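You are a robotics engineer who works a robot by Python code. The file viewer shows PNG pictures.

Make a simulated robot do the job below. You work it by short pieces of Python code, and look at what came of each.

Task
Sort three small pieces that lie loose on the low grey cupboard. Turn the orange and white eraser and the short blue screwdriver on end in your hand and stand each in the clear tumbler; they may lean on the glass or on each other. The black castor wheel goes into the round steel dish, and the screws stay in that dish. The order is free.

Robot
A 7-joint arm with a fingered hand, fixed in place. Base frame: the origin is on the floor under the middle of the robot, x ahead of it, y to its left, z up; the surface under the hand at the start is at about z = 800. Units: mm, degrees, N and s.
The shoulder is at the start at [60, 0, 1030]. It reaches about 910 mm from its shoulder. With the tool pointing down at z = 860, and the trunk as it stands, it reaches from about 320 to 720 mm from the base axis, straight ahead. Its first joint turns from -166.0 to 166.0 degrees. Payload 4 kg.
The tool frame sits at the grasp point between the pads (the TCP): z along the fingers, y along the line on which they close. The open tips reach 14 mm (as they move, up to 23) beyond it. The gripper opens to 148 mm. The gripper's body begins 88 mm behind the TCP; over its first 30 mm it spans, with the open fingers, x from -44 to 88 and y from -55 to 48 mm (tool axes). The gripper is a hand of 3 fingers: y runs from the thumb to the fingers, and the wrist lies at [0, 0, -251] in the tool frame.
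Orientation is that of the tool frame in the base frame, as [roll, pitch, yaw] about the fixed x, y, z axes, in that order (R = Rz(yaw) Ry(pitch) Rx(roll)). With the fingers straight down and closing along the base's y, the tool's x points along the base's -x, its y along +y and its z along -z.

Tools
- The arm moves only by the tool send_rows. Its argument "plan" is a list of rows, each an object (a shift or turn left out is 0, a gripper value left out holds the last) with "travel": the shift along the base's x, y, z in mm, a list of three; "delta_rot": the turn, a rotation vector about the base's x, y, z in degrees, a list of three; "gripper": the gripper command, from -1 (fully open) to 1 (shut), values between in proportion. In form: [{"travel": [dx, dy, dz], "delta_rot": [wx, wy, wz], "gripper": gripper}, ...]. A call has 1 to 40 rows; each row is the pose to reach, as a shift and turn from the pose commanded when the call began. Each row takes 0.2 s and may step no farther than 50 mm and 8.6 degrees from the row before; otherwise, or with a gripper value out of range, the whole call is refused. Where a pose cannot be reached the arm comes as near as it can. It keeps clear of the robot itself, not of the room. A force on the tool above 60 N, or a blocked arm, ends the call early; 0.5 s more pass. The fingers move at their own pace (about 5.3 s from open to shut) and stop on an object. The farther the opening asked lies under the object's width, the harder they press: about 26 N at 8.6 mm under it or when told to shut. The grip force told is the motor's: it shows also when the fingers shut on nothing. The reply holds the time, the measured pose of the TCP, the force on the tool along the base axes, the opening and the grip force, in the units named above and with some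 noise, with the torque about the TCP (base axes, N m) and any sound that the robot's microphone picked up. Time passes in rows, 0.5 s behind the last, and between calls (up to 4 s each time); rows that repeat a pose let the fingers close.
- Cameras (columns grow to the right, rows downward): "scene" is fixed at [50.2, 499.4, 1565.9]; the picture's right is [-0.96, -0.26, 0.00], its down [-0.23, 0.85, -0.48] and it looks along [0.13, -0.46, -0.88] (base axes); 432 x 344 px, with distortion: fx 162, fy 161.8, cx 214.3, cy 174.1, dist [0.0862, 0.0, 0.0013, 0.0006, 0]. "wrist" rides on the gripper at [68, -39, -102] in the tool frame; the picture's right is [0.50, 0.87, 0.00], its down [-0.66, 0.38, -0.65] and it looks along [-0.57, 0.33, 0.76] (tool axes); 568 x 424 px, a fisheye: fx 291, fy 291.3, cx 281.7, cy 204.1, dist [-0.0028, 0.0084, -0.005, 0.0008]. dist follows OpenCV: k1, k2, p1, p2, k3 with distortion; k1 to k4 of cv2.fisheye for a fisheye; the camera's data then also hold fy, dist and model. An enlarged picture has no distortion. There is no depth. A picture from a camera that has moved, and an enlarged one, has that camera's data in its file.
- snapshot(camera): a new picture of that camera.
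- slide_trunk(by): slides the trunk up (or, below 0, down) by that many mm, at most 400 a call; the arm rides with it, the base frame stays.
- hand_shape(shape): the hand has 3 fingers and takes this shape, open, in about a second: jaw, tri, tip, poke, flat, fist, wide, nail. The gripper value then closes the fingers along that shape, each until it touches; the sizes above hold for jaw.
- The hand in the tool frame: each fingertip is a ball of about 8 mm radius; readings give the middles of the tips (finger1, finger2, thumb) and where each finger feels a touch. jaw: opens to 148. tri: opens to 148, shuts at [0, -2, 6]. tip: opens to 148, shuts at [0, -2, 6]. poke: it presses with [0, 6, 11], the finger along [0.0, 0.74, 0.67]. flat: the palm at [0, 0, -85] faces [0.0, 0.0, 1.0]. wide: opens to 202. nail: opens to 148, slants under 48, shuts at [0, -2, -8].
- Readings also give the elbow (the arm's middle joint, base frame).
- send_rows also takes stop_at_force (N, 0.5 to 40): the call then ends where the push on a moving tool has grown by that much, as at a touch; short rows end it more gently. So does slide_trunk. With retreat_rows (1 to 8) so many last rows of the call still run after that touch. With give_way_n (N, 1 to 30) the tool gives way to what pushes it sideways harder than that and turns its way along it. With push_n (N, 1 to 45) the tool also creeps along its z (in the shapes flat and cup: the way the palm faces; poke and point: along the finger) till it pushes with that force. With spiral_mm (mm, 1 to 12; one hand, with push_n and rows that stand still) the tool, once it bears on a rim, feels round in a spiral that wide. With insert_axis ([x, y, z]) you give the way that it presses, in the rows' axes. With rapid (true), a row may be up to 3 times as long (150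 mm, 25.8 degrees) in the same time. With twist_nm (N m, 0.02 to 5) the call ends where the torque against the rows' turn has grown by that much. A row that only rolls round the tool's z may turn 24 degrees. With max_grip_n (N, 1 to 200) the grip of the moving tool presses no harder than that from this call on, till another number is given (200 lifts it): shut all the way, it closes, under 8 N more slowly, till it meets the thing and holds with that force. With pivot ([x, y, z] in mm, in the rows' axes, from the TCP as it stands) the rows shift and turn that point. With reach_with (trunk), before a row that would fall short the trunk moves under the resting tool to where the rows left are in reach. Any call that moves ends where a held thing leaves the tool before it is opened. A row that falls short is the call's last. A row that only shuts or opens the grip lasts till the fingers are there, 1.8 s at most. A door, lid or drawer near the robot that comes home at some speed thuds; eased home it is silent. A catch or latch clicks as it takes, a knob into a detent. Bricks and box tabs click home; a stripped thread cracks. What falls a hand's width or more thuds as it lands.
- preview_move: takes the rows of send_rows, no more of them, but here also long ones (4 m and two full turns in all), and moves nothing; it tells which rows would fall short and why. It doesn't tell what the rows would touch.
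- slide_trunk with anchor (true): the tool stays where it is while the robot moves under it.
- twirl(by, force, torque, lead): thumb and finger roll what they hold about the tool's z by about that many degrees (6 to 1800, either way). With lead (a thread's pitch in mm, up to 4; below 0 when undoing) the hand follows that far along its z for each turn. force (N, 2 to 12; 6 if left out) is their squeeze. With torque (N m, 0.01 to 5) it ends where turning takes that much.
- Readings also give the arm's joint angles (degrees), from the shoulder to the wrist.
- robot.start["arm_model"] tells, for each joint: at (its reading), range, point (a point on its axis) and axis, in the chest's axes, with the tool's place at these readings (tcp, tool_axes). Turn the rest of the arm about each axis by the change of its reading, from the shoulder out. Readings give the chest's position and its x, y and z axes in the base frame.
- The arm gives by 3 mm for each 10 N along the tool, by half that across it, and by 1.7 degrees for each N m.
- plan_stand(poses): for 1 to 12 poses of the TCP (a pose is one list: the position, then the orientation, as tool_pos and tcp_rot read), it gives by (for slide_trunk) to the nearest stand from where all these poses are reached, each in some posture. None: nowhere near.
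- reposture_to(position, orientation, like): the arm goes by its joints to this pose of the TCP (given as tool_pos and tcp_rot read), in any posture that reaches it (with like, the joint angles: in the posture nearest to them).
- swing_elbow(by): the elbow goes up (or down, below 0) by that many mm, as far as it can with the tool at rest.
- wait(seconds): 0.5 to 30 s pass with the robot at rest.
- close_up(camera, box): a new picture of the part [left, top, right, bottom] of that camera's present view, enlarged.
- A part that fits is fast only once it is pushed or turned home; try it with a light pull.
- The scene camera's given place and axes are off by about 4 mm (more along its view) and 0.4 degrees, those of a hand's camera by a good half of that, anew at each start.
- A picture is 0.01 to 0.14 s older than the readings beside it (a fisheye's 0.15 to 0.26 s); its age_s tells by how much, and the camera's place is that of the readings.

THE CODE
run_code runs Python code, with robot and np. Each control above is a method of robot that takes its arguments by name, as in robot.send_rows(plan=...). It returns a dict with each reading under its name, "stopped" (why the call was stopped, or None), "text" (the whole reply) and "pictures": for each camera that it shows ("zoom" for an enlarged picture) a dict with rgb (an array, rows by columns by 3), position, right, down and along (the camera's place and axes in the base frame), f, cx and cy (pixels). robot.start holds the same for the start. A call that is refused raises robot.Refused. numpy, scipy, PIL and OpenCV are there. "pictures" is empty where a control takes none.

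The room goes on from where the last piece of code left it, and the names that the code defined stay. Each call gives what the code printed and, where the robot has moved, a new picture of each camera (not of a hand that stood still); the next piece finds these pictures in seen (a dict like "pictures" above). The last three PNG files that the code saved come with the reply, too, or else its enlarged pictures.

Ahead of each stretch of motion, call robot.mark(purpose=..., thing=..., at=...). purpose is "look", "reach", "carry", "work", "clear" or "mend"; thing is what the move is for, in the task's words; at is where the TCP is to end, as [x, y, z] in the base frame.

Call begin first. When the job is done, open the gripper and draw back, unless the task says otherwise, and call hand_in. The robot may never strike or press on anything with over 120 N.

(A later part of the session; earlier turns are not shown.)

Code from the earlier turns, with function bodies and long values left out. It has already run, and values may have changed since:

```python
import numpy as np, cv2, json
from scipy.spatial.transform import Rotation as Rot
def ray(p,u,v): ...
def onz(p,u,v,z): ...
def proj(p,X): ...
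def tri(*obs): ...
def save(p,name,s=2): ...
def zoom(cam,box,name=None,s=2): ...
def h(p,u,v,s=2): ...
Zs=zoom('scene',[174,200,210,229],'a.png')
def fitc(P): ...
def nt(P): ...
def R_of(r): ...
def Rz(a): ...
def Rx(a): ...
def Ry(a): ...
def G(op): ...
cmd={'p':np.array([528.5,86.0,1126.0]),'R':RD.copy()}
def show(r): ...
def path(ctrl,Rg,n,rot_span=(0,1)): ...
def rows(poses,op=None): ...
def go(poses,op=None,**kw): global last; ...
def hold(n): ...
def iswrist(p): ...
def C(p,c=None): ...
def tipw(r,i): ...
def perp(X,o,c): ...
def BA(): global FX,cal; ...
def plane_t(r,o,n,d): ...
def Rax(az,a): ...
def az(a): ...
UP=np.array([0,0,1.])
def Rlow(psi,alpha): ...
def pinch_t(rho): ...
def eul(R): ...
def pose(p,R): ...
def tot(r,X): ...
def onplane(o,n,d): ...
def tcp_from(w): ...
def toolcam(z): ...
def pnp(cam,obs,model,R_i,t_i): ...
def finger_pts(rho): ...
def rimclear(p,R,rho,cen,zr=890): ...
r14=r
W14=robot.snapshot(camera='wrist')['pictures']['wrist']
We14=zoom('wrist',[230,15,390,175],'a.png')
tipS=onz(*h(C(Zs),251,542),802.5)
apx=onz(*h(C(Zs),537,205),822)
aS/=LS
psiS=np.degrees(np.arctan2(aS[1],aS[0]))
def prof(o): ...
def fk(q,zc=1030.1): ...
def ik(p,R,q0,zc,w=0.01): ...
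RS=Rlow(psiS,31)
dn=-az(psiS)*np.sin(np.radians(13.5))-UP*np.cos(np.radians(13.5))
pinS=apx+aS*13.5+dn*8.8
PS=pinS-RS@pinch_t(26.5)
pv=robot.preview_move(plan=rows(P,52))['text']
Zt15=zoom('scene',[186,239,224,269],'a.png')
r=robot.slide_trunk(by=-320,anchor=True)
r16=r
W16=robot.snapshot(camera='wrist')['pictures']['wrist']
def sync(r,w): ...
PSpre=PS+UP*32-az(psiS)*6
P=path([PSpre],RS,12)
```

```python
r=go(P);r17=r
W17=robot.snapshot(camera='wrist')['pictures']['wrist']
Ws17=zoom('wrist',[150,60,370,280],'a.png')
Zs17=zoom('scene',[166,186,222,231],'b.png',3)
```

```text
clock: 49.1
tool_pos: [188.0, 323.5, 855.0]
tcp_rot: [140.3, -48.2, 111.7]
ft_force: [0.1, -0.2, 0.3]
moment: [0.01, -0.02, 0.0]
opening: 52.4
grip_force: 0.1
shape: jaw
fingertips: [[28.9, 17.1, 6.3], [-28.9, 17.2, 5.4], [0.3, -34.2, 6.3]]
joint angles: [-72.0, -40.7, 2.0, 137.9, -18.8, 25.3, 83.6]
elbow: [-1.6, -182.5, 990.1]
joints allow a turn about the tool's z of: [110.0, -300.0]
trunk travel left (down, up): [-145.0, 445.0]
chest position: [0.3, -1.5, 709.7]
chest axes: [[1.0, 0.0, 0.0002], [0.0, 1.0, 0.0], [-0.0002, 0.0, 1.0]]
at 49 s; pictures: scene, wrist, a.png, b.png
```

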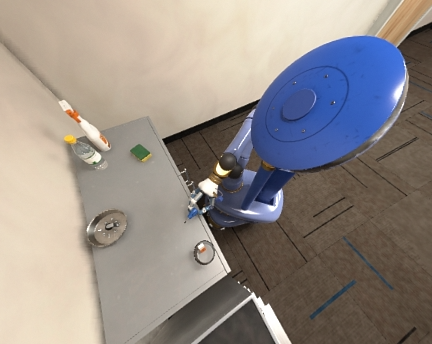

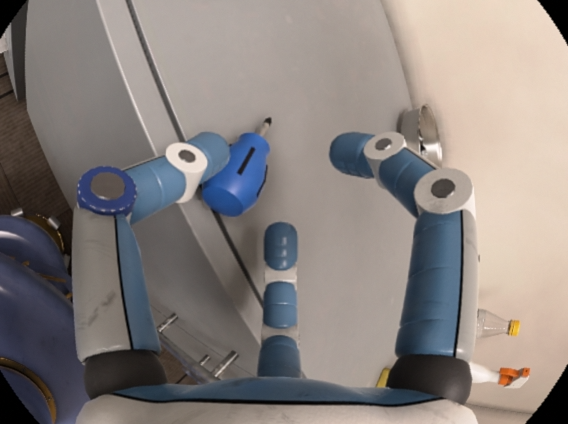

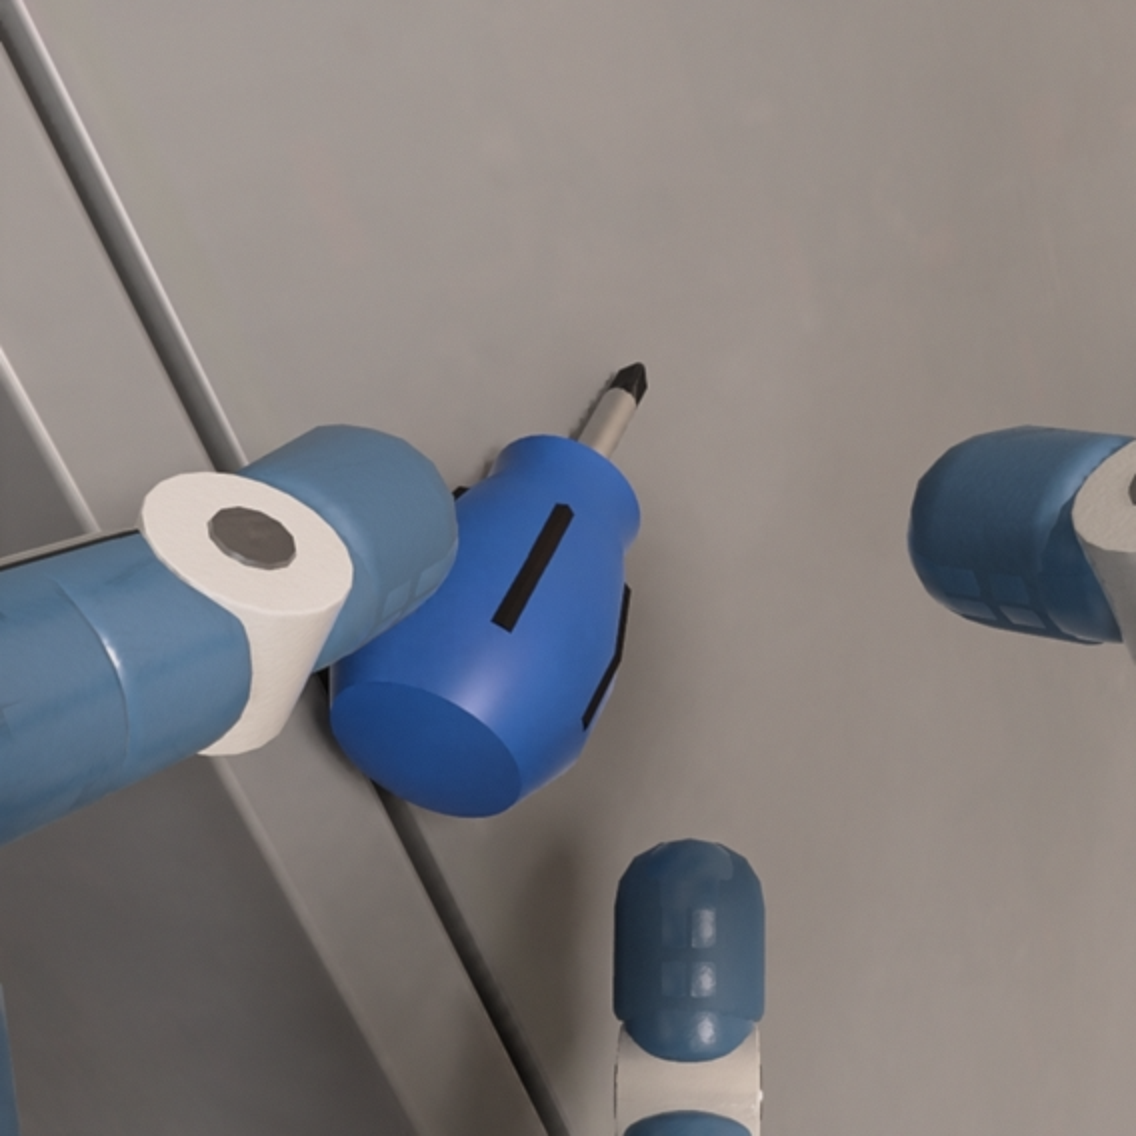

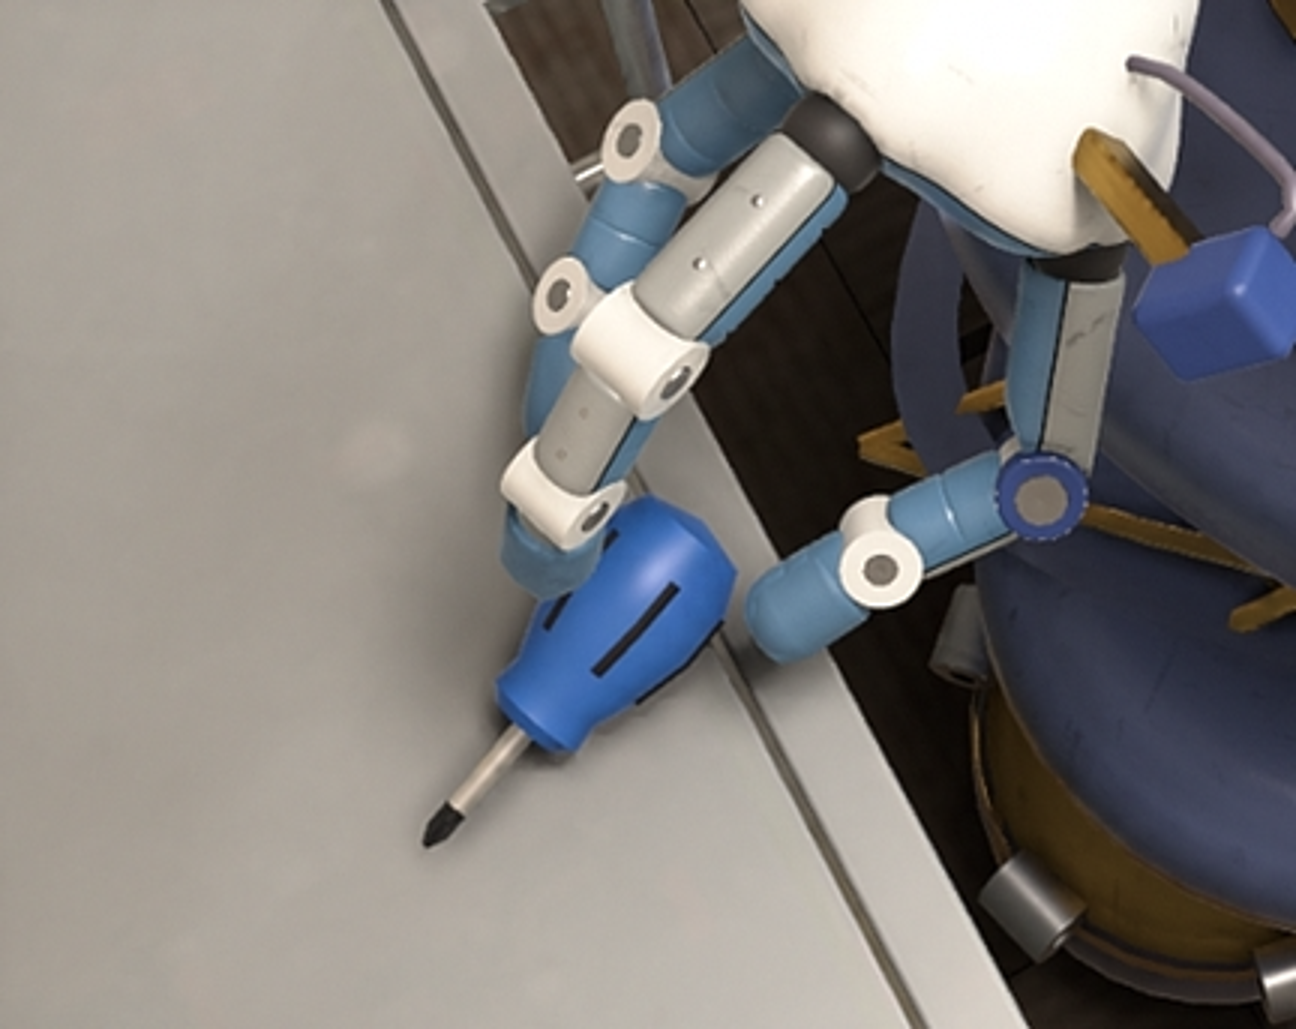

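```python
AS=np.stack([az(psiS),az(psiS+90),UP],1)
def sf(X): return AS.T@(np.array(X)-[apx[0],apx[1],0])
print('tip',sf(tipS),sf(onz(*h(C(Ws17),641,364),802.5)),tri(h(C(Ws17),641,364),h(C(Zs),251,542)))
print('rib1a',tri(h(C(Ws17),502,627),h(C(Zs),508,273)),'rib1b',tri(h(C(Ws17),565,508),h(C(Zs),427,365)),'rib3a',tri(h(C(Ws17),584,725),h(C(Zs),448,217)))
print('butt centre',sf(onz(*h(C(Ws17),427,749),821.2)))
Pc,Rc=tcp_from(W17);print(Pc,cmd['p'],fk(r17['joint angles'],709.7)[0])
for i in range(3): print(i,sf(Pc+Rc@r17['fingertips'][i]))
zt_=(Pc+Rc@r17['fingertips'][2])[2]
print('thumb by scene',sf(onz(*h(C(Zs17),793,613,3),zt_)),'f1',sf(onz(*h(C(Zs17),548,553,3),(Pc+Rc@r17['fingertips'][0])[2])))
print('want pinch',sf(pinS))
```

```text
tip [ 80.8  -0.  802.5] [ 82.2  -1.4 802.5] (array([219.9, 389.6, 803.9]), [0.5215578676172626, 0.5215578676172641])
rib1a (array([184.1, 333.1, 830.8]), [0.5712163459962848, 0.5712163459962465]) rib1b (array([194.6, 352.5, 824.4]), [0.5902048250450393, 0.5902048250449539]) rib3a (array([198.5, 325.9, 831.3]), [0.52409895162398, 0.5240989516240482])
butt centre [  2.   -0.3 821.2]
[187.8 324.2 856.7] [187.  323.3 856.7] [187.9 322.3 856.2]
0 [ 30.5  -0.9 882.3]
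1 [  4.  -29.6 839.6]
2 [  4.9  29.6 839.1]
thumb by scene [  4.1  30.6 839.1] f1 [ 32.3  -0.9 882.3]
want pinch [ 11.1   0.  810.3]
at 49 s; pictures: none, as the robot has not moved
```

```python
p1=cmd['p']+az(psiS)*5.2-az(psiS+90)*0.4
r=go(path([p1-UP*14,p1-UP*31.5],RS,8),op=[52,52,52,52,48,44,44,44],stop_at_force=2.5);r18=r
Ws18=zoom('wrist',[170,60,390,280],'a.png')
Zs18=zoom('scene',[166,186,222,231],'b.png',3)
```

```text
clock: 51.3
tool_pos: [189.4, 327.1, 825.1]
tcp_rot: [140.3, -48.0, 111.6]
ft_force: [-0.2, 0.3, 0.3]
moment: [0.01, -0.01, 0.04]
opening: 43.2
grip_force: 0.1
shape: jaw
fingertips: [[25.1, 15.2, 5.6], [-26.4, 15.6, 6.7], [0.2, -30.7, 5.8]]
joint angles: [-69.4, -39.2, 3.4, 142.6, -19.3, 18.9, 84.7]
elbow: [-5.9, -170.5, 994.8]
joints allow a turn about the tool's z of: [120.0, -310.0]
trunk travel left (down, up): [-145.0, 445.0]
chest position: [0.4, -1.5, 709.7]
chest axes: [[1.0, 0.0, 0.0001], [0.0, 1.0, -0.0001], [-0.0001, 0.0001, 1.0]]
at 51 s; pictures: scene, wrist, a.png, b.png
```

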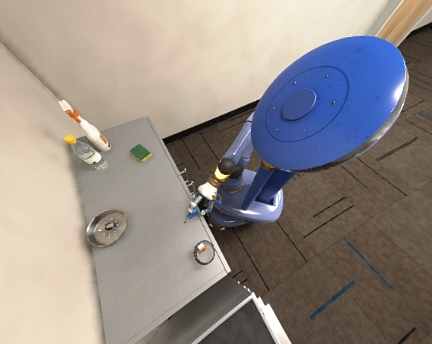

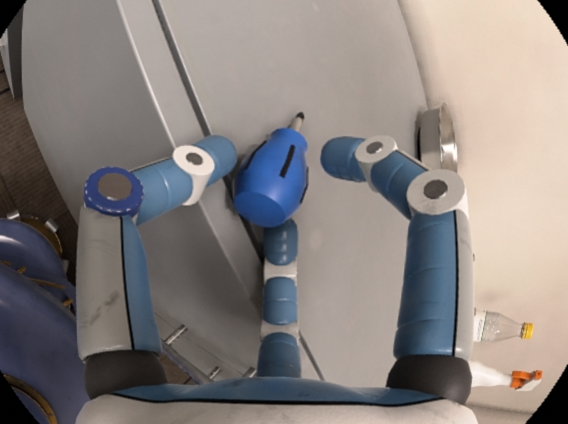

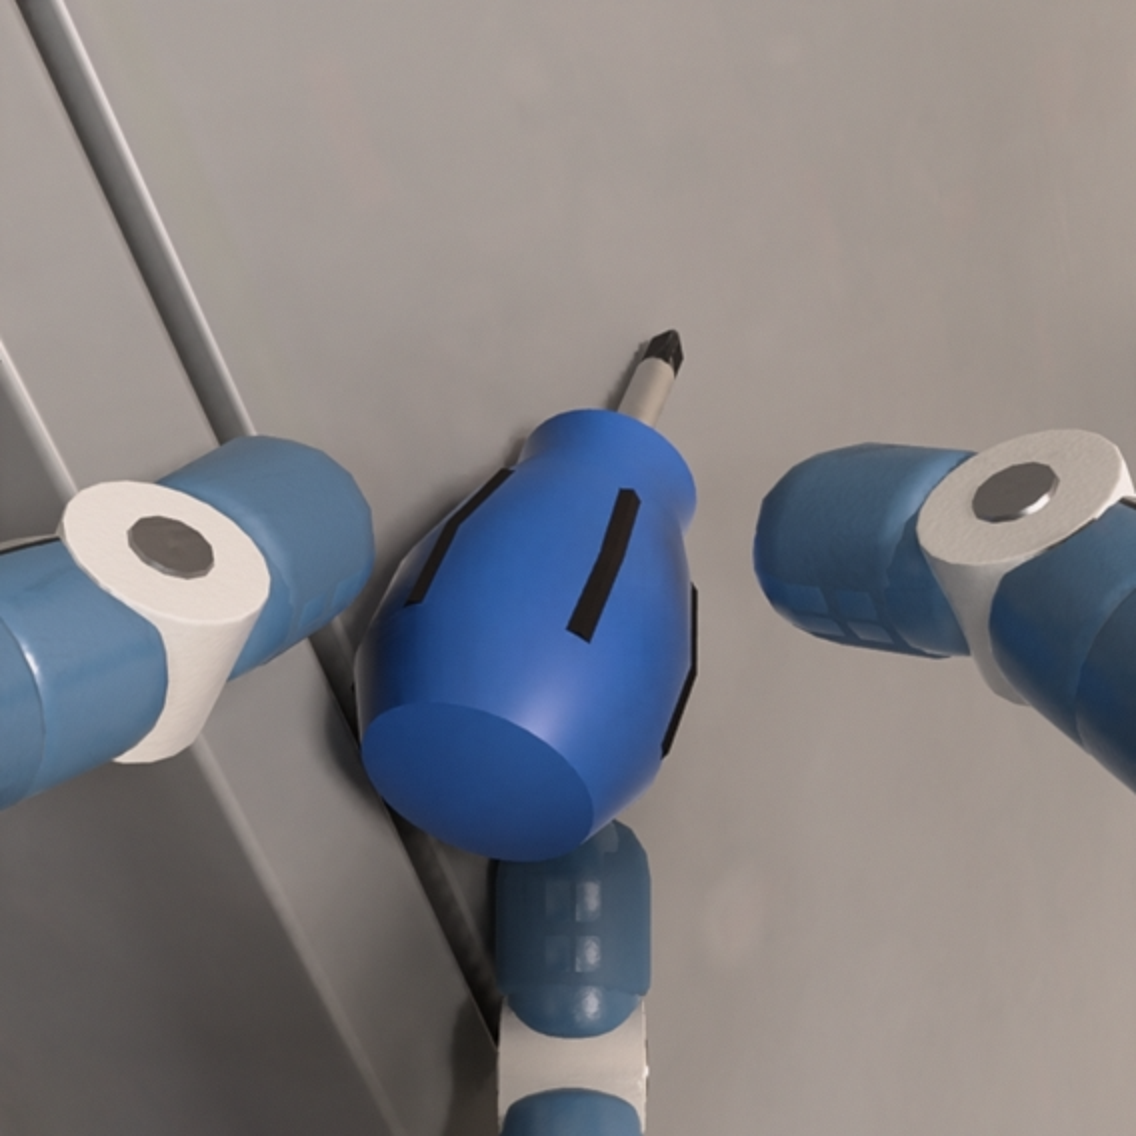

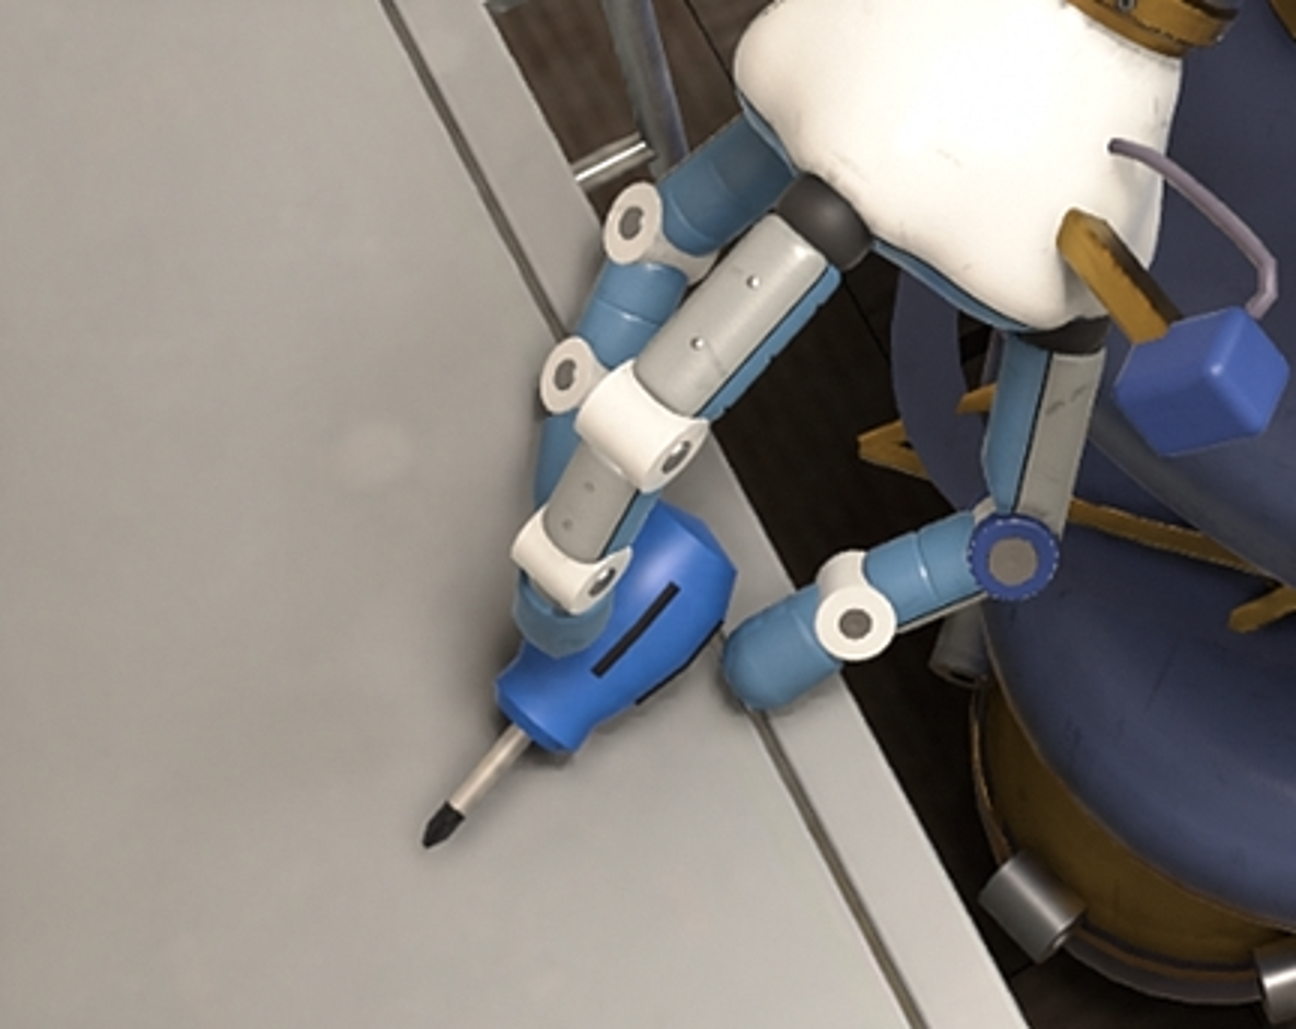

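```python
print(sf(onz(*h(C(Zs18),767,663,3),809.7)))
p0=cmd['p']+az(psiS)*1.8-az(psiS+90)*0.6
r=go([(p0+[0,0,z],RS) for z in (0,-.6,-1,-1,-1)],op=23,max_grip_n=7);r19=r
Ws19=zoom('wrist',[170,60,390,280],'a.png')
Zs19=zoom('scene',[166,186,222,231],'b.png',3)
```

```text
[ 10.6  26.9 809.7]
clock: 52.7
tool_pos: [191.0, 330.3, 824.4]
tcp_rot: [140.3, -48.0, 111.6]
ft_force: [0.5, 0.8, 0.4]
mean force: [0.02, 0.1, 0.07]
moment: [-0.01, -0.01, 0.0]
opening: 27.1
grip_force: 4.8
shape: jaw
fingertips: [[15.7, 10.4, 3.9], [-19.8, 12.5, 5.3], [0.4, -21.8, 7.1]]
touch: [[9.7, 7.4, 6.2], [-15.0, 9.4, 5.5], [0.5, -16.7, 6.2]]
joint angles: [-69.3, -38.7, 3.3, 142.6, -19.3, 18.4, 84.6]
elbow: [-5.3, -170.4, 995.6]
joints allow a turn about the tool's z of: [120.0, -310.0]
trunk travel left (down, up): [-145.0, 445.0]
chest position: [0.4, -1.5, 709.7]
chest axes: [[1.0, 0.0, 0.0], [0.0, 1.0, -0.0001], [0.0, 0.0001, 1.0]]
at 53 s; pictures: scene, wrist, a.png, b.png
```

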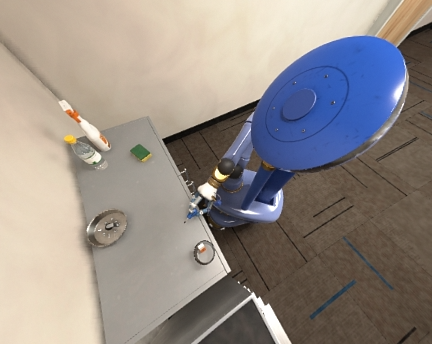

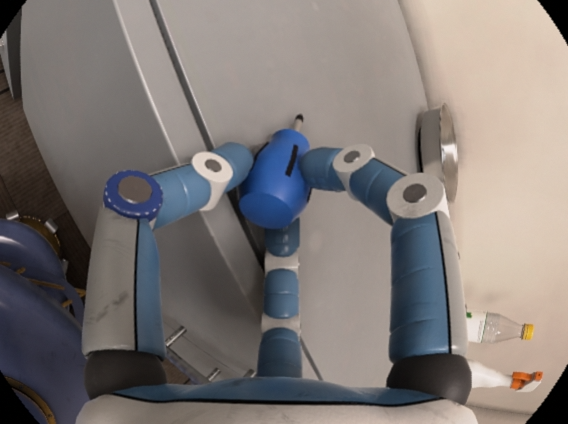

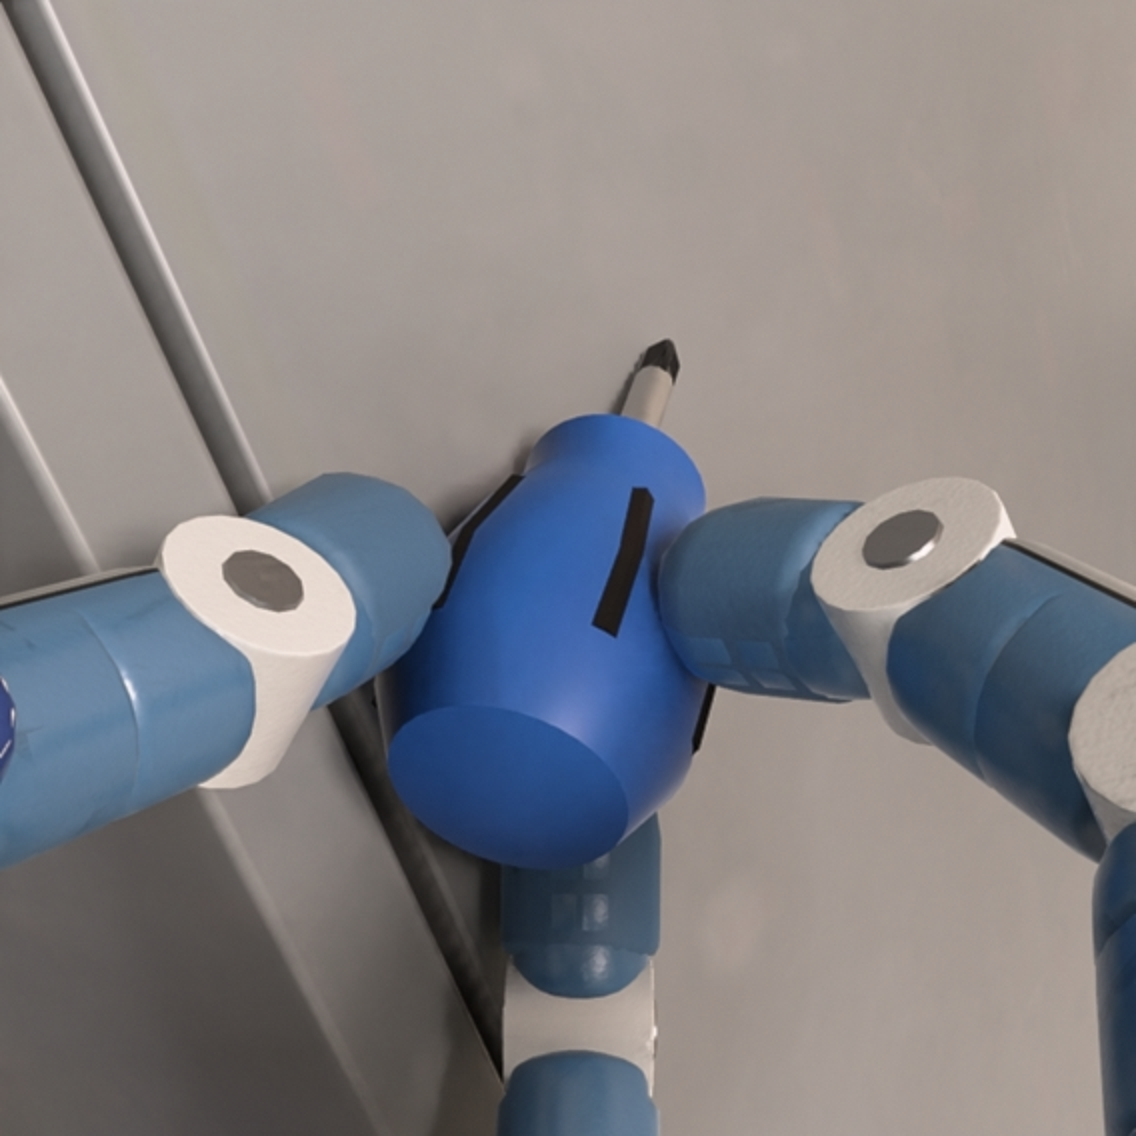

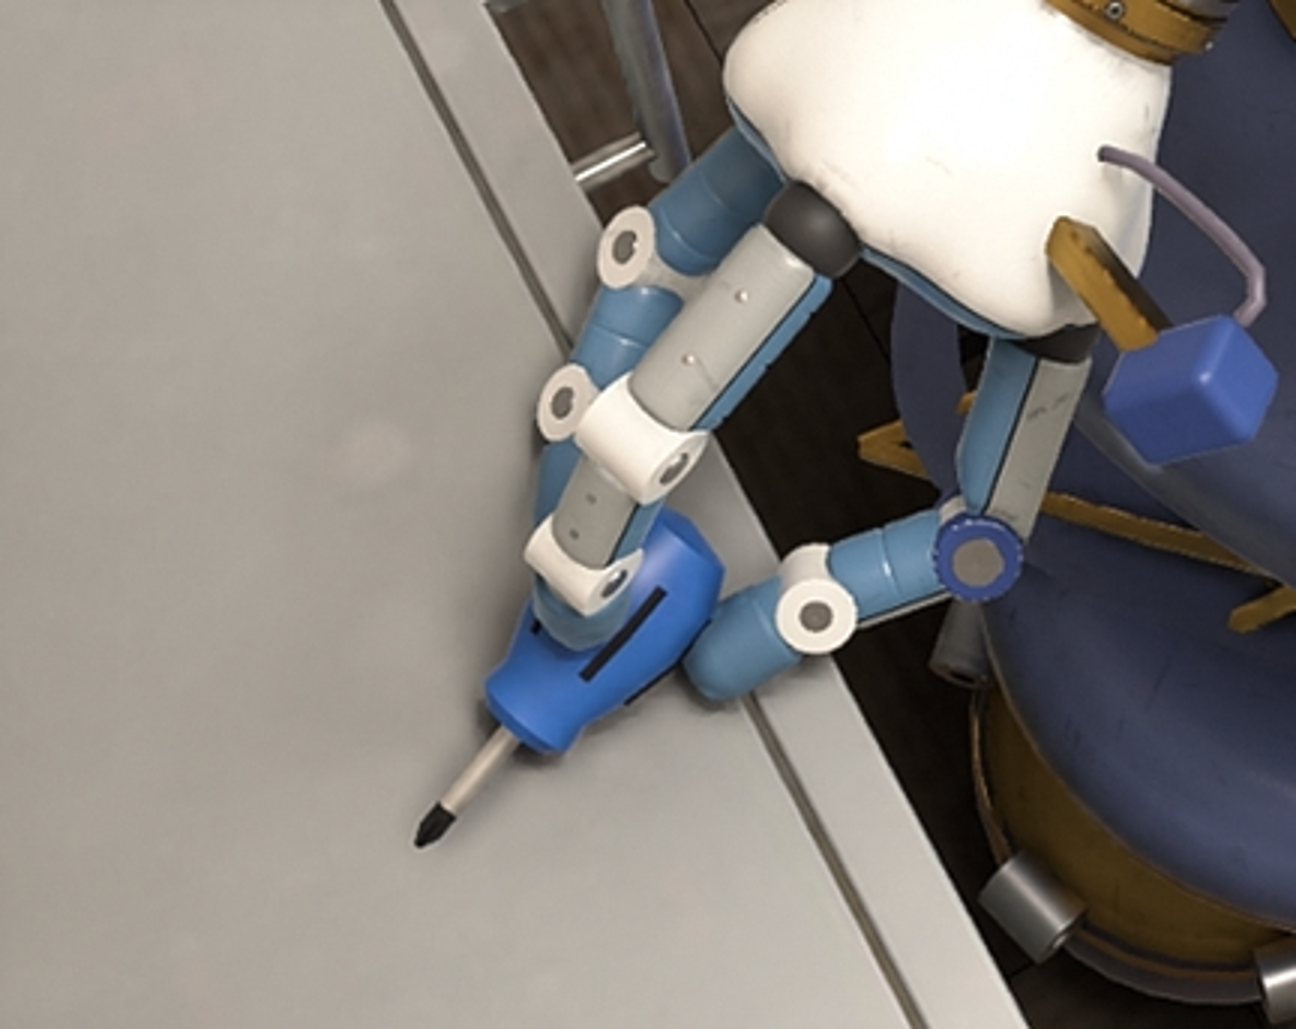

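```python
for a,b in [((539,500),(459,248)),((616,653),(357,324)),((427,668),(421,194)),((513,824),(322,268))]: print(tri(h(C(We14),*a),h(C(Zt15),*b)))
rim2=[(424,45),(665,297),(414,586),(173,332),(250,124),(581,104),(589,497),(239,506)]
TC2=np.r_[fitc([onz(*h(C(Zt15),*q),890) for q in rim2])[0],0];print(TC2)
eb=(onz(*h(C(Zt15),459,248),816)+onz(*h(C(Zt15),357,324),816))/2;d=eb-TC2;print('eraser base edge',eb,np.hypot(d[0],d[1]),np.degrees(np.arctan2(d[1],d[0])))
et=(onz(*h(C(Zt15),402,160),873)+onz(*h(C(Zt15),296,236),873))/2;print('top inner',et,np.degrees(np.arcsin(np.linalg.norm((et-eb)[:2])/59)))
robot.mark(purpose='carry',thing='short blue screwdriver',at=[80,490,905])
p0=cmd['p'].copy()
r=go(path([p0+UP*14,p0+UP*22+az(psiS)*14],RS,6),op=19);r20=r
Ws20=zoom('wrist',[170,60,390,280],'a.png')
Zs20=zoom('scene',[160,190,216,235],'b.png',3)
```

```text
(array([ 92.2, 466.7, 817.3]), [0.13663814621267875, 0.13663814621277934])
(array([106.4, 483.8, 817.7]), [0.09012993642721864, 0.0901299364272141])
(array([ 99.2, 462. , 853.6]), [0.10654764238615821, 0.10654764238620329])
(array([112. , 478.2, 856.3]), [0.2678915749191091, 0.26789157491898596])
[ 92.4 480.4   0. ]
eraser base edge [ 99.4 475.2 816. ] 8.704251969507174 -36.33803572115498
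top inner [109.5 467.  873. ] 12.749901439710243
clock: 54.2
tool_pos: [198.4, 341.2, 845.3]
tcp_rot: [140.4, -48.1, 111.7]
ft_force: [-0.8, -0.2, 0.6]
moment: [0.02, 0.01, 0.0]
opening: 26.9
grip_force: 5.1
shape: jaw
fingertips: [[16.2, 9.6, 5.3], [-20.3, 11.9, 6.0], [0.4, -21.8, 7.1]]
touch: [[10.8, 6.4, 7.1], [-15.1, 9.0, 5.5], [-0.6, -17.4, 6.3]]
joint angles: [-70.3, -36.2, 2.2, 137.7, -18.6, 21.0, 83.2]
elbow: [3.3, -160.1, 1003.5]
joints allow a turn about the tool's z of: [120.0, -300.0]
trunk travel left (down, up): [-145.0, 445.0]
chest position: [0.4, -1.4, 709.7]
chest axes: [[1.0, 0.0, 0.0], [0.0, 1.0, -0.0001], [0.0, 0.0001, 1.0]]
at 54 s; pictures: scene, wrist, a.png, b.png
```

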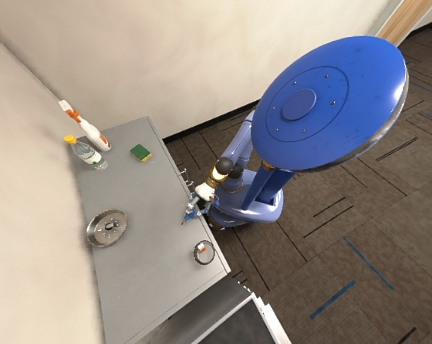

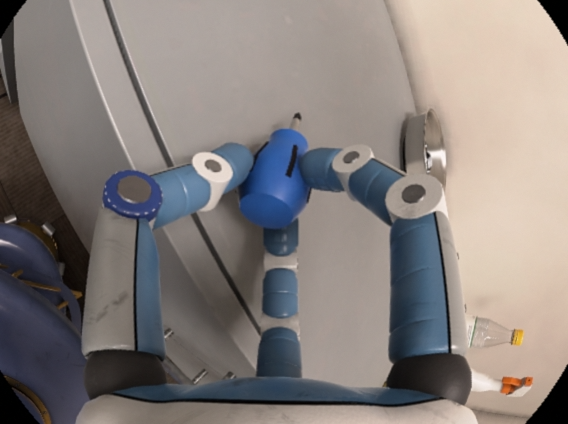

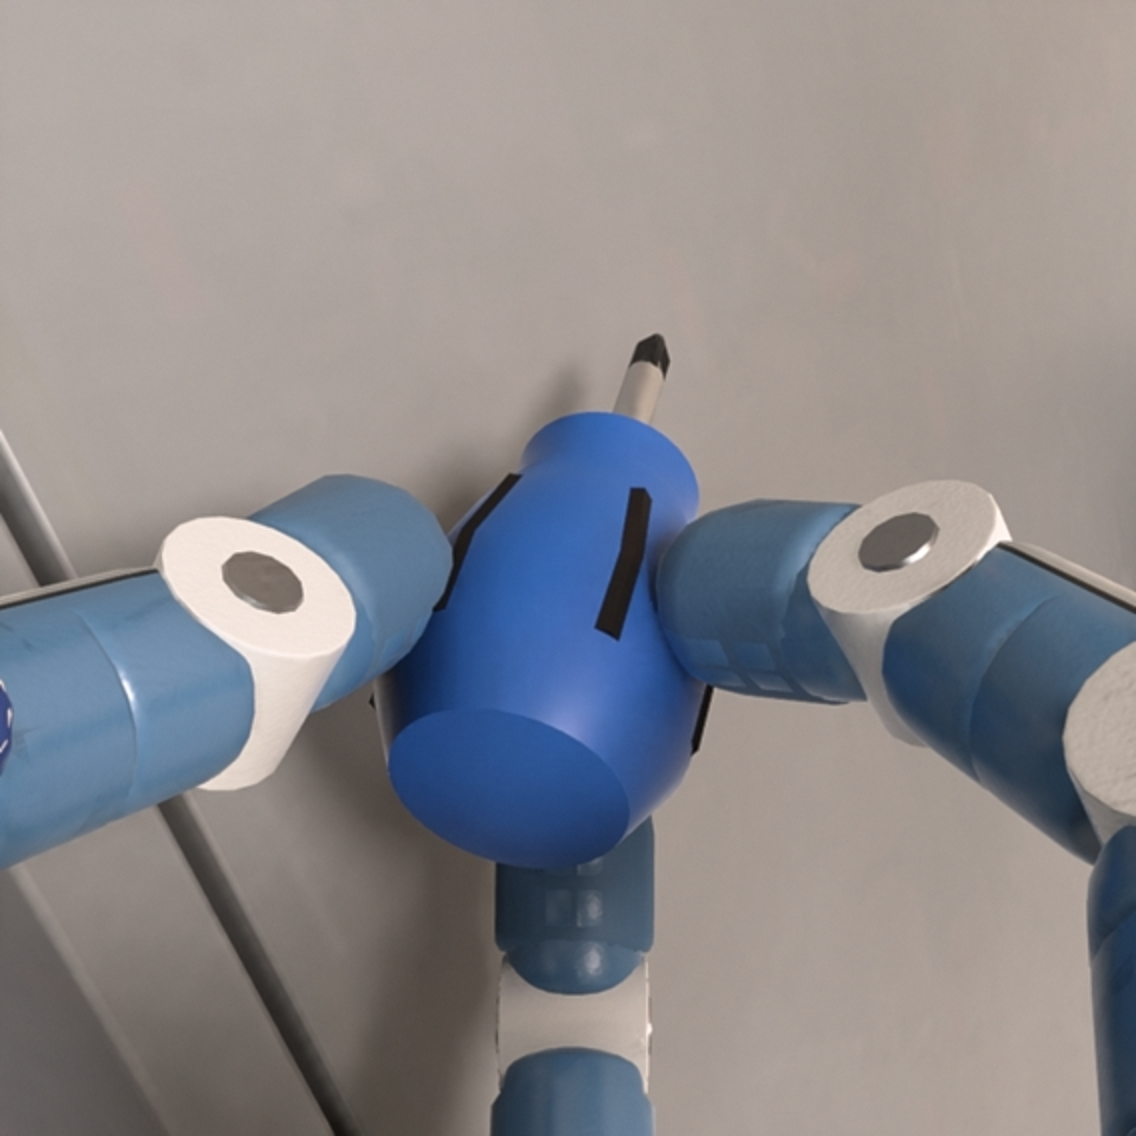

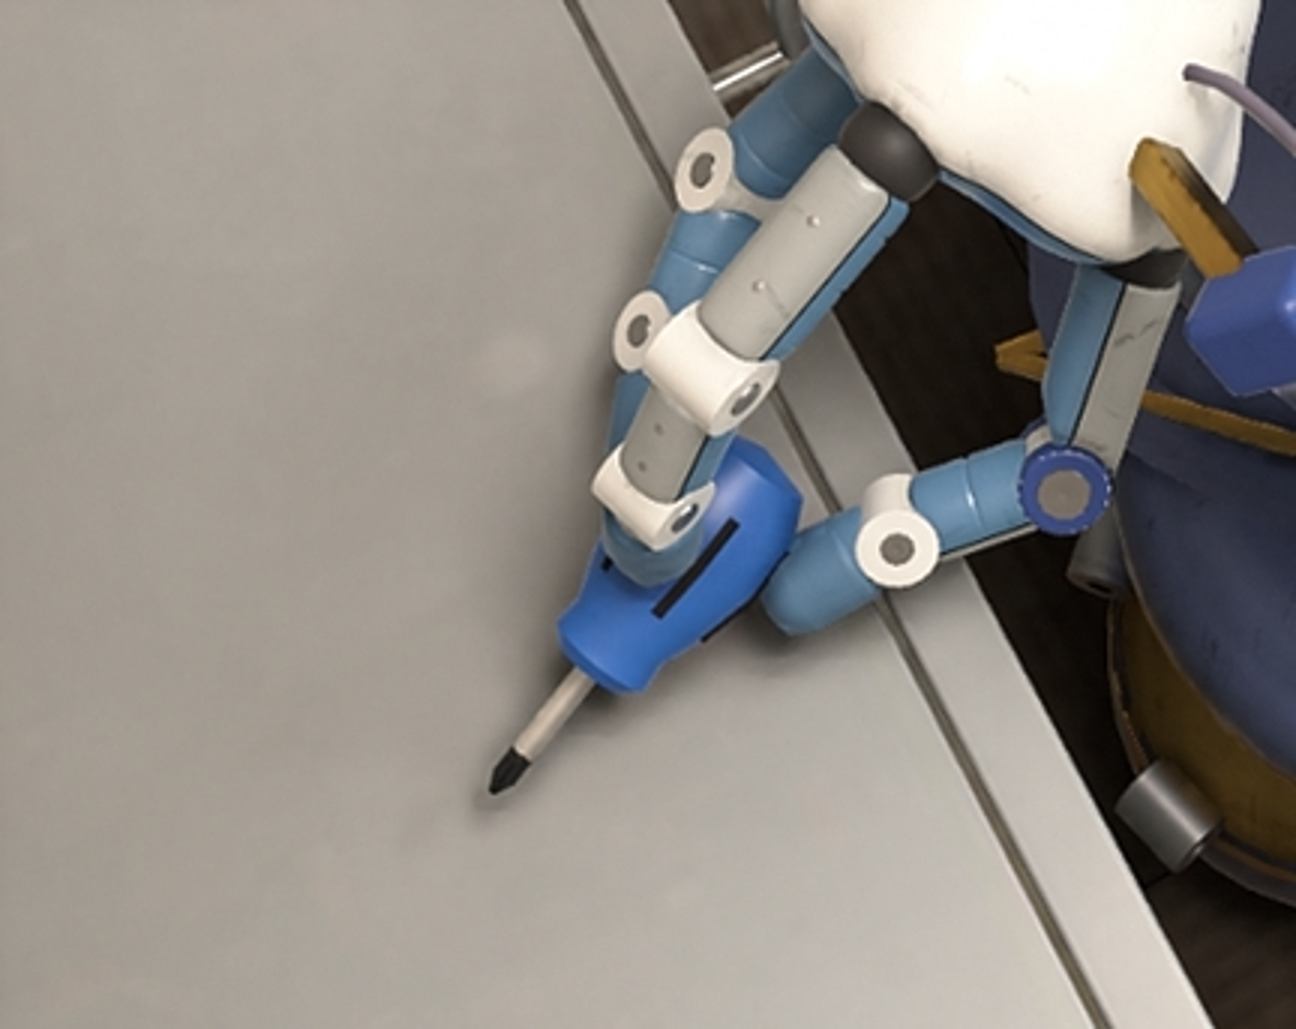

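```python
Pc,Rc=tcp_from(Ws20)
tip_w,e=tri(h(C(Ws20),657,335),h(C(Zs20),492,792,3));print(tip_w,e)
but_w,e=tri(h(C(Ws20),509,788),h(C(Zs20),758,464,3));print(but_w,e,np.linalg.norm(tip_w-but_w))
tip_t=Rc.T@(tip_w-Pc);but_t=Rc.T@(but_w-Pc);a_t=(tip_t-but_t)/np.linalg.norm(tip_t-but_t)
print(tip_t,but_t,np.degrees(np.arccos(a_t[2])),np.degrees(np.arctan2(a_t[1],a_t[0])))
def Rplace(yaw,tilt,azi=322):
    R=Rlow(yaw,90);want=az(azi)*np.sin(np.radians(tilt))-UP*np.cos(np.radians(tilt))
    return Rot.align_vectors([want],[R@a_t])[0].as_matrix()@R
for yaw in (20,0,-15,-30):
  for tilt in (10,14,17):
    R=Rplace(yaw,tilt)
    for z in np.arange(850,810,-.5):
        p=TC2+az(322)*1+UP*z-R@tip_t;c=rimclear(p,R,[26,28,28],TC2)
        if c.min()<2: break
    q,e=ik(p+UP*80,R,np.array([-85,20,0,70,0,80,130.]),860)
    print(yaw,tilt,z,c,p,round(np.degrees(np.arccos(-R[2,2])),1),q,round(e,1))
r=robot.slide_trunk(by=150);print(r['text']);r21=r
W21=robot.snapshot(camera='wrist')['pictures']['wrist'];sync(r21,W21)
```

```text
[226.3 402.8 822.5] [0.16040456412852996, 0.1604045641285417]
[193.5 333.4 844.6] [0.17475635782799415, 0.1747563578280079] 79.78742730092964
[12.8  6.3 68.5] [-5.6 -2.6 -8.6] 14.8788913512365 25.566577773188072
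20 10 839.0 [ 6.5 15.5  1.9] [ 87.  488.8 908.1] 13.3 [-80.5  36.1   9.6  39.3   0.  115.  131.2] 10.3
20 14 841.5 [ 9.4 17.4  1.8] [ 83.3 491.7 909.7] 14.5 [-84.6  35.9   4.1  39.8   0.  115.  131.4] 19.0
20 17 842.5 [10.4 17.5  1.7] [ 80.5 493.9 909.8] 16.0 [-87.7  36.   -0.1  40.2   0.  115.  131.5] 25.1
0 10 838.5 [ 9.2 11.7  2. ] [ 87.3 487.6 907.8] 9.9 [-83.8  33.7  -0.5  42.2   6.9 111.8 147.3] 0.0
0 14 841.0 [13.5 12.5  1.8] [ 83.5 490.5 909.4] 10.1 [-83.3  36.3   6.   37.7   0.1 115.  150.9] 3.3
0 17 842.0 [15.7 12.   1.5] [ 80.7 492.7 909.6] 11.2 [-86.3  36.3   1.9  38.1   0.  115.  150.9] 9.5
-15 10 837.5 [10.1  8.4  2. ] [ 87.3 486.6 906.9] 7.4 [-85.2  28.7  -3.2  50.3   8.  105.  160.3] 0.0
-15 14 840.0 [15.5  8.6  1.7] [ 83.5 489.5 908.6] 6.6 [-87.4  32.2  -3.9  44.1   5.3 109.6 162.2] 0.0
-15 17 841.5 [19.   8.3  1.7] [ 80.7 491.7 909.3] 7.5 [-88.9  35.3  -4.5  38.8   3.4 113.4 163.3] 0.0
-30 10 836.0 [10.   4.9  1.9] [ 87.  485.7 905.4] 5.5 [-91.6  24.8 -13.   57.1  11.1  99.1 172. ] 0.0
-30 14 838.5 [16.1  4.6  1.5] [ 83.2 488.6 907.2] 3.1 [-96.8  28.5 -20.1  51.7  11.7 103.5 172. ] 0.0
-30 17 840.5 [20.6  4.7  1.8] [ 80.4 490.8 908.4] 3.9 [-99.3  31.5 -24.3  47.3  12.1 107.1 172. ] 0.0
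clock: 56.6
tool_pos: [197.8, 340.9, 995.9]
tcp_rot: [140.3, -48.1, 111.7]
ft_force: [-0.5, -0.1, 0.0]
moment: [0.0, 0.0, -0.04]
opening: 26.6
grip_force: 5.5
shape: jaw
fingertips: [[14.9, 8.4, 5.0], [-20.2, 10.6, 6.0], [0.4, -21.8, 7.1]]
touch: [[10.3, 5.8, 6.8], [-14.8, 7.8, 6.2], [0.0, -17.7, 6.1]]
joint angles: [-71.3, -36.3, 1.7, 137.6, -20.3, 21.2, 84.8]
elbow: [3.6, -157.7, 1154.3]
trunk travel left (down, up): [-295.0, 295.0]
chest position: [-0.0, -0.1, 858.2]
chest axes: [[1.0, 0.0, 0.0], [0.0, 1.0, -0.0001], [0.0, 0.0001, 1.0]]
at 57 s; pictures: scene, wrist
```

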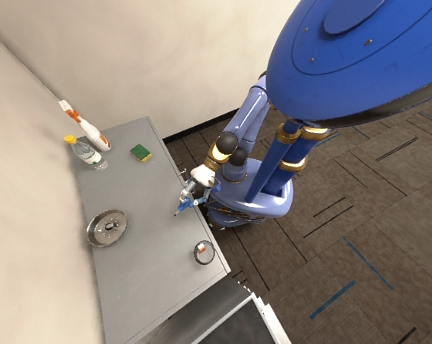

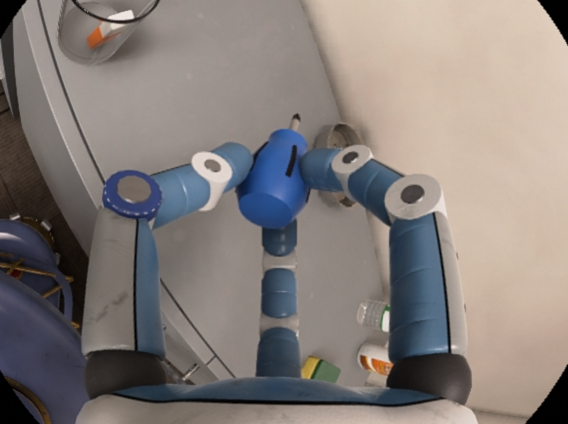

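```python
RP=Rplace(-20,12.5)
Ph=TC2+UP*905-RP@tip_t;print(Ph)
P=path([Ph+[10,-10,18],Ph],RP,21)
pv=robot.preview_move(plan=rows(P+[(Ph-UP*35,RP),(Ph-UP*70,RP)]))['text'];print(pv)
print('lowest tip',min((p+R@tip_t)[2] for p,R in P))
if pv.startswith('every row'):
    r=go(P);r22=r
    W22=robot.snapshot(camera='wrist')['pictures']['wrist']
    Ws22=zoom('wrist',[170,20,400,250],'a.png')
    Zs22=zoom('scene',[170,222,240,282],'b.png',2)
```

```text
[ 84.1 488.7 973.9]
every row is in reach
fingertips at the last pose, as now bent (base frame): [[100.0, 481.0, 898.0], [65.0, 474.0, 900.0], [80.0, 510.0, 897.0]]
lowest tip 905.0
clock: 61.2
tool_pos: [84.6, 488.7, 972.0]
tcp_rot: [177.4, 4.9, 8.5]
ft_force: [-0.2, -0.6, -0.8]
moment: [0.0, -0.02, 0.0]
opening: 25.3
grip_force: 5.2
shape: jaw
fingertips: [[16.1, 8.5, 4.7], [-19.3, 11.1, 7.1], [-0.2, -22.6, 6.1]]
touch: [[10.5, 5.7, 6.9], [-14.2, 8.0, 6.2], [-0.1, -16.7, 6.8]]
joint angles: [-73.2, 29.0, 22.0, 53.6, -5.9, 102.1, 173.2]
elbow: [104.1, 190.4, 1134.9]
joints allow a turn about the tool's z of: [0.0, -360.0]
trunk travel left (down, up): [-295.0, 295.0]
chest position: [-0.0, 0.2, 858.4]
chest axes: [[1.0, 0.0, -0.0001], [0.0, 1.0, -0.0003], [0.0001, 0.0003, 1.0]]
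at 61 s; pictures: scene, wrist, a.png, b.png
```

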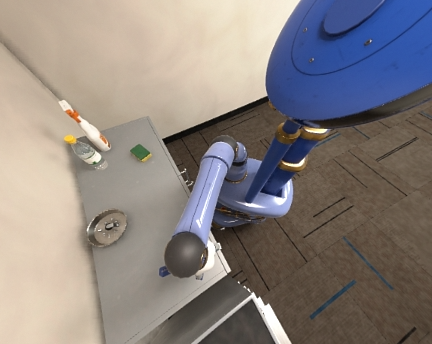

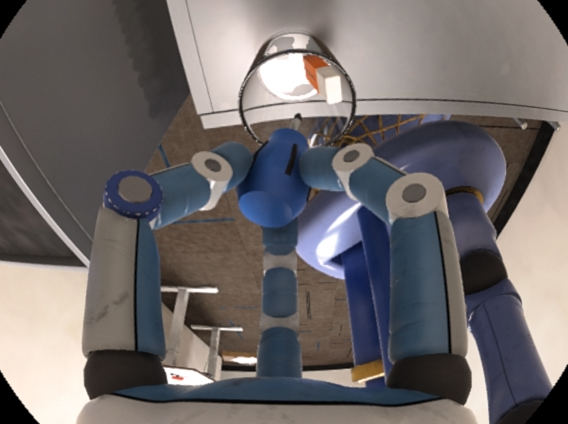

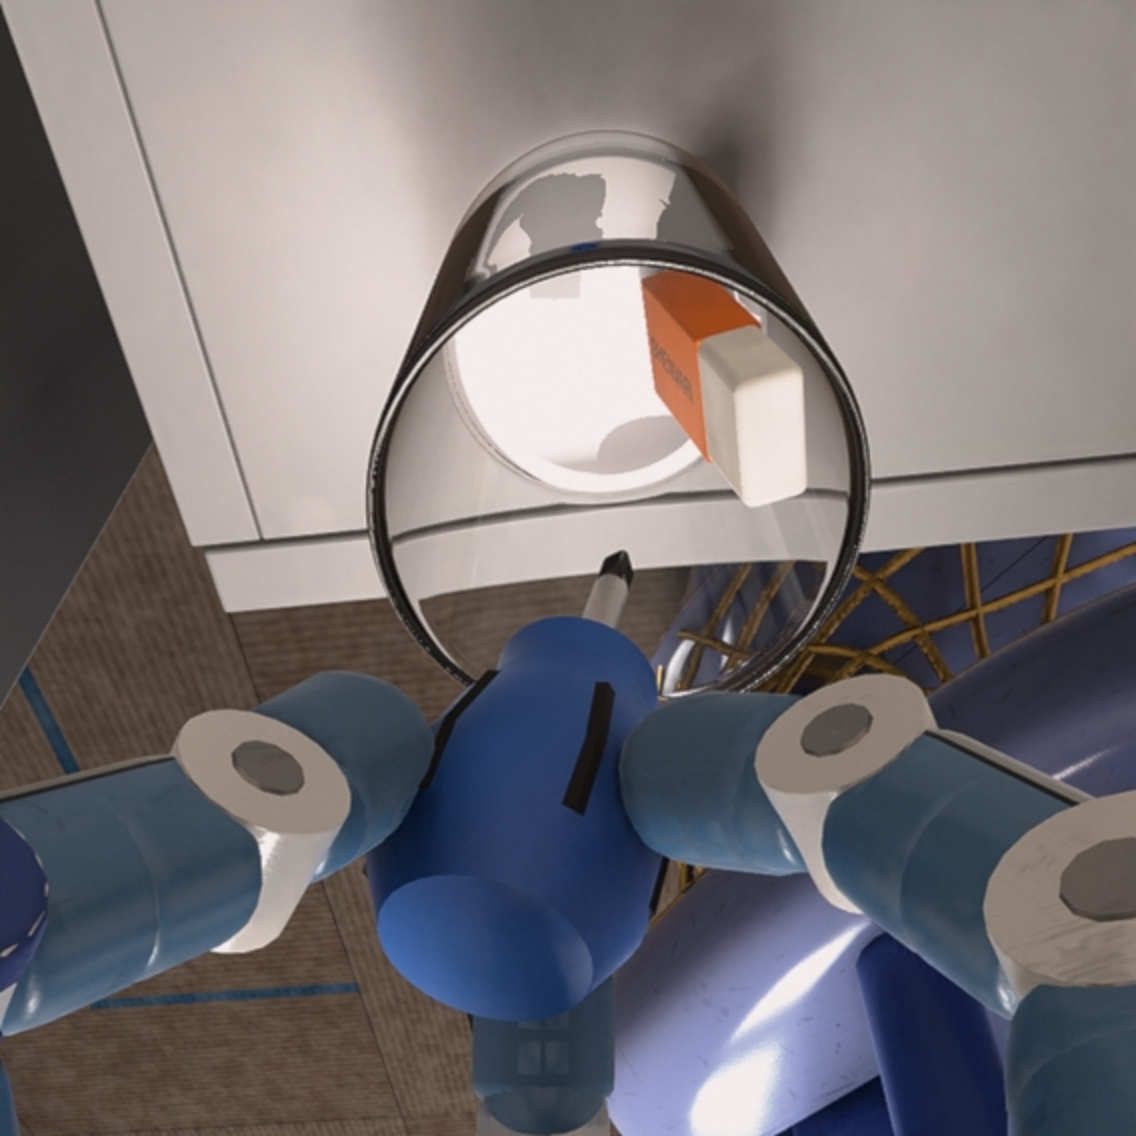

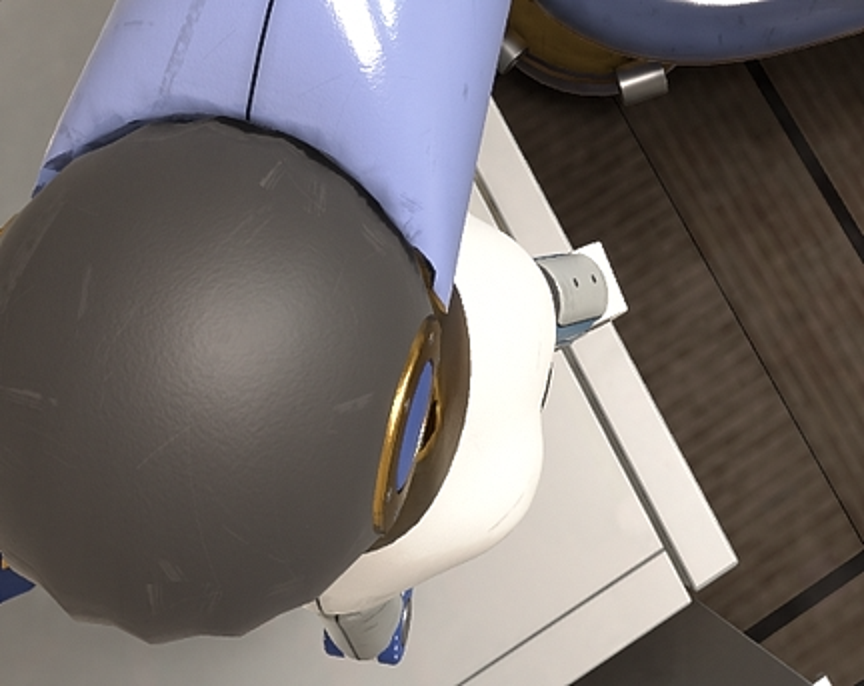

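```python
Pc,Rc=tcp_from(Ws22);print(Pc,cmd['p'],Rot.from_matrix(Rc@RP.T).as_rotvec(degrees=True))
o22=[(365,495),(873,480),(400,375),(835,358),(405,630),(835,610),(460,686),(770,683)]
for z in (887,890,893): print(z,fitc([onz(*h(C(Ws22),*q),z) for q in o22]))
def snap(X,o):
    O,D=ray(C(o[0]),o[1],o[2]);return O+D*((X-O)@D)
tw=snap(Pc+Rc@tip_t,h(Ws22,623,550));bw=snap(Pc+Rc@but_t,h(Ws22,485,947));print(Pc+Rc@tip_t,tw,Pc+Rc@but_t,bw)
print('eraser foot',tri(h(C(Ws22),642,283),h(C(Zt15),357,324)),tri(h(C(Ws22),654,388),h(C(Zt15),459,248)),tri(h(C(Ws22),699,345),h(C(Zt15),322,268)))
```

```text
[ 87.  490.4 972.8] [ 84.1 488.7 973.9] [ 0.2  0.1 -0.1]
887 (array([ 91.2, 478.8]), np.float64(40.88951406099908), np.float64(0.15809806342037053))
890 (array([ 92.3, 479.9]), np.float64(40.19980700966535), np.float64(0.15543133206764148))
893 (array([ 93.4, 481. ]), np.float64(39.51009995833149), np.float64(0.15276460071492795))
[ 95.2 482.3 903.9] [ 95.5 482.1 903.8] [ 81.7 492.7 981.8] [ 81.8 493.1 981.4]
eraser foot (array([106.7, 483.4, 815.8]), [0.349499422835217, 0.3494994228352257]) (array([ 92.5, 466.5, 811.8]), [0.06098189037190374, 0.06098189037192881]) (array([112.7, 477.5, 851.3]), [0.3032335239878811, 0.30323352398797293])
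at 61 s; pictures: none, as the robot has not moved
```

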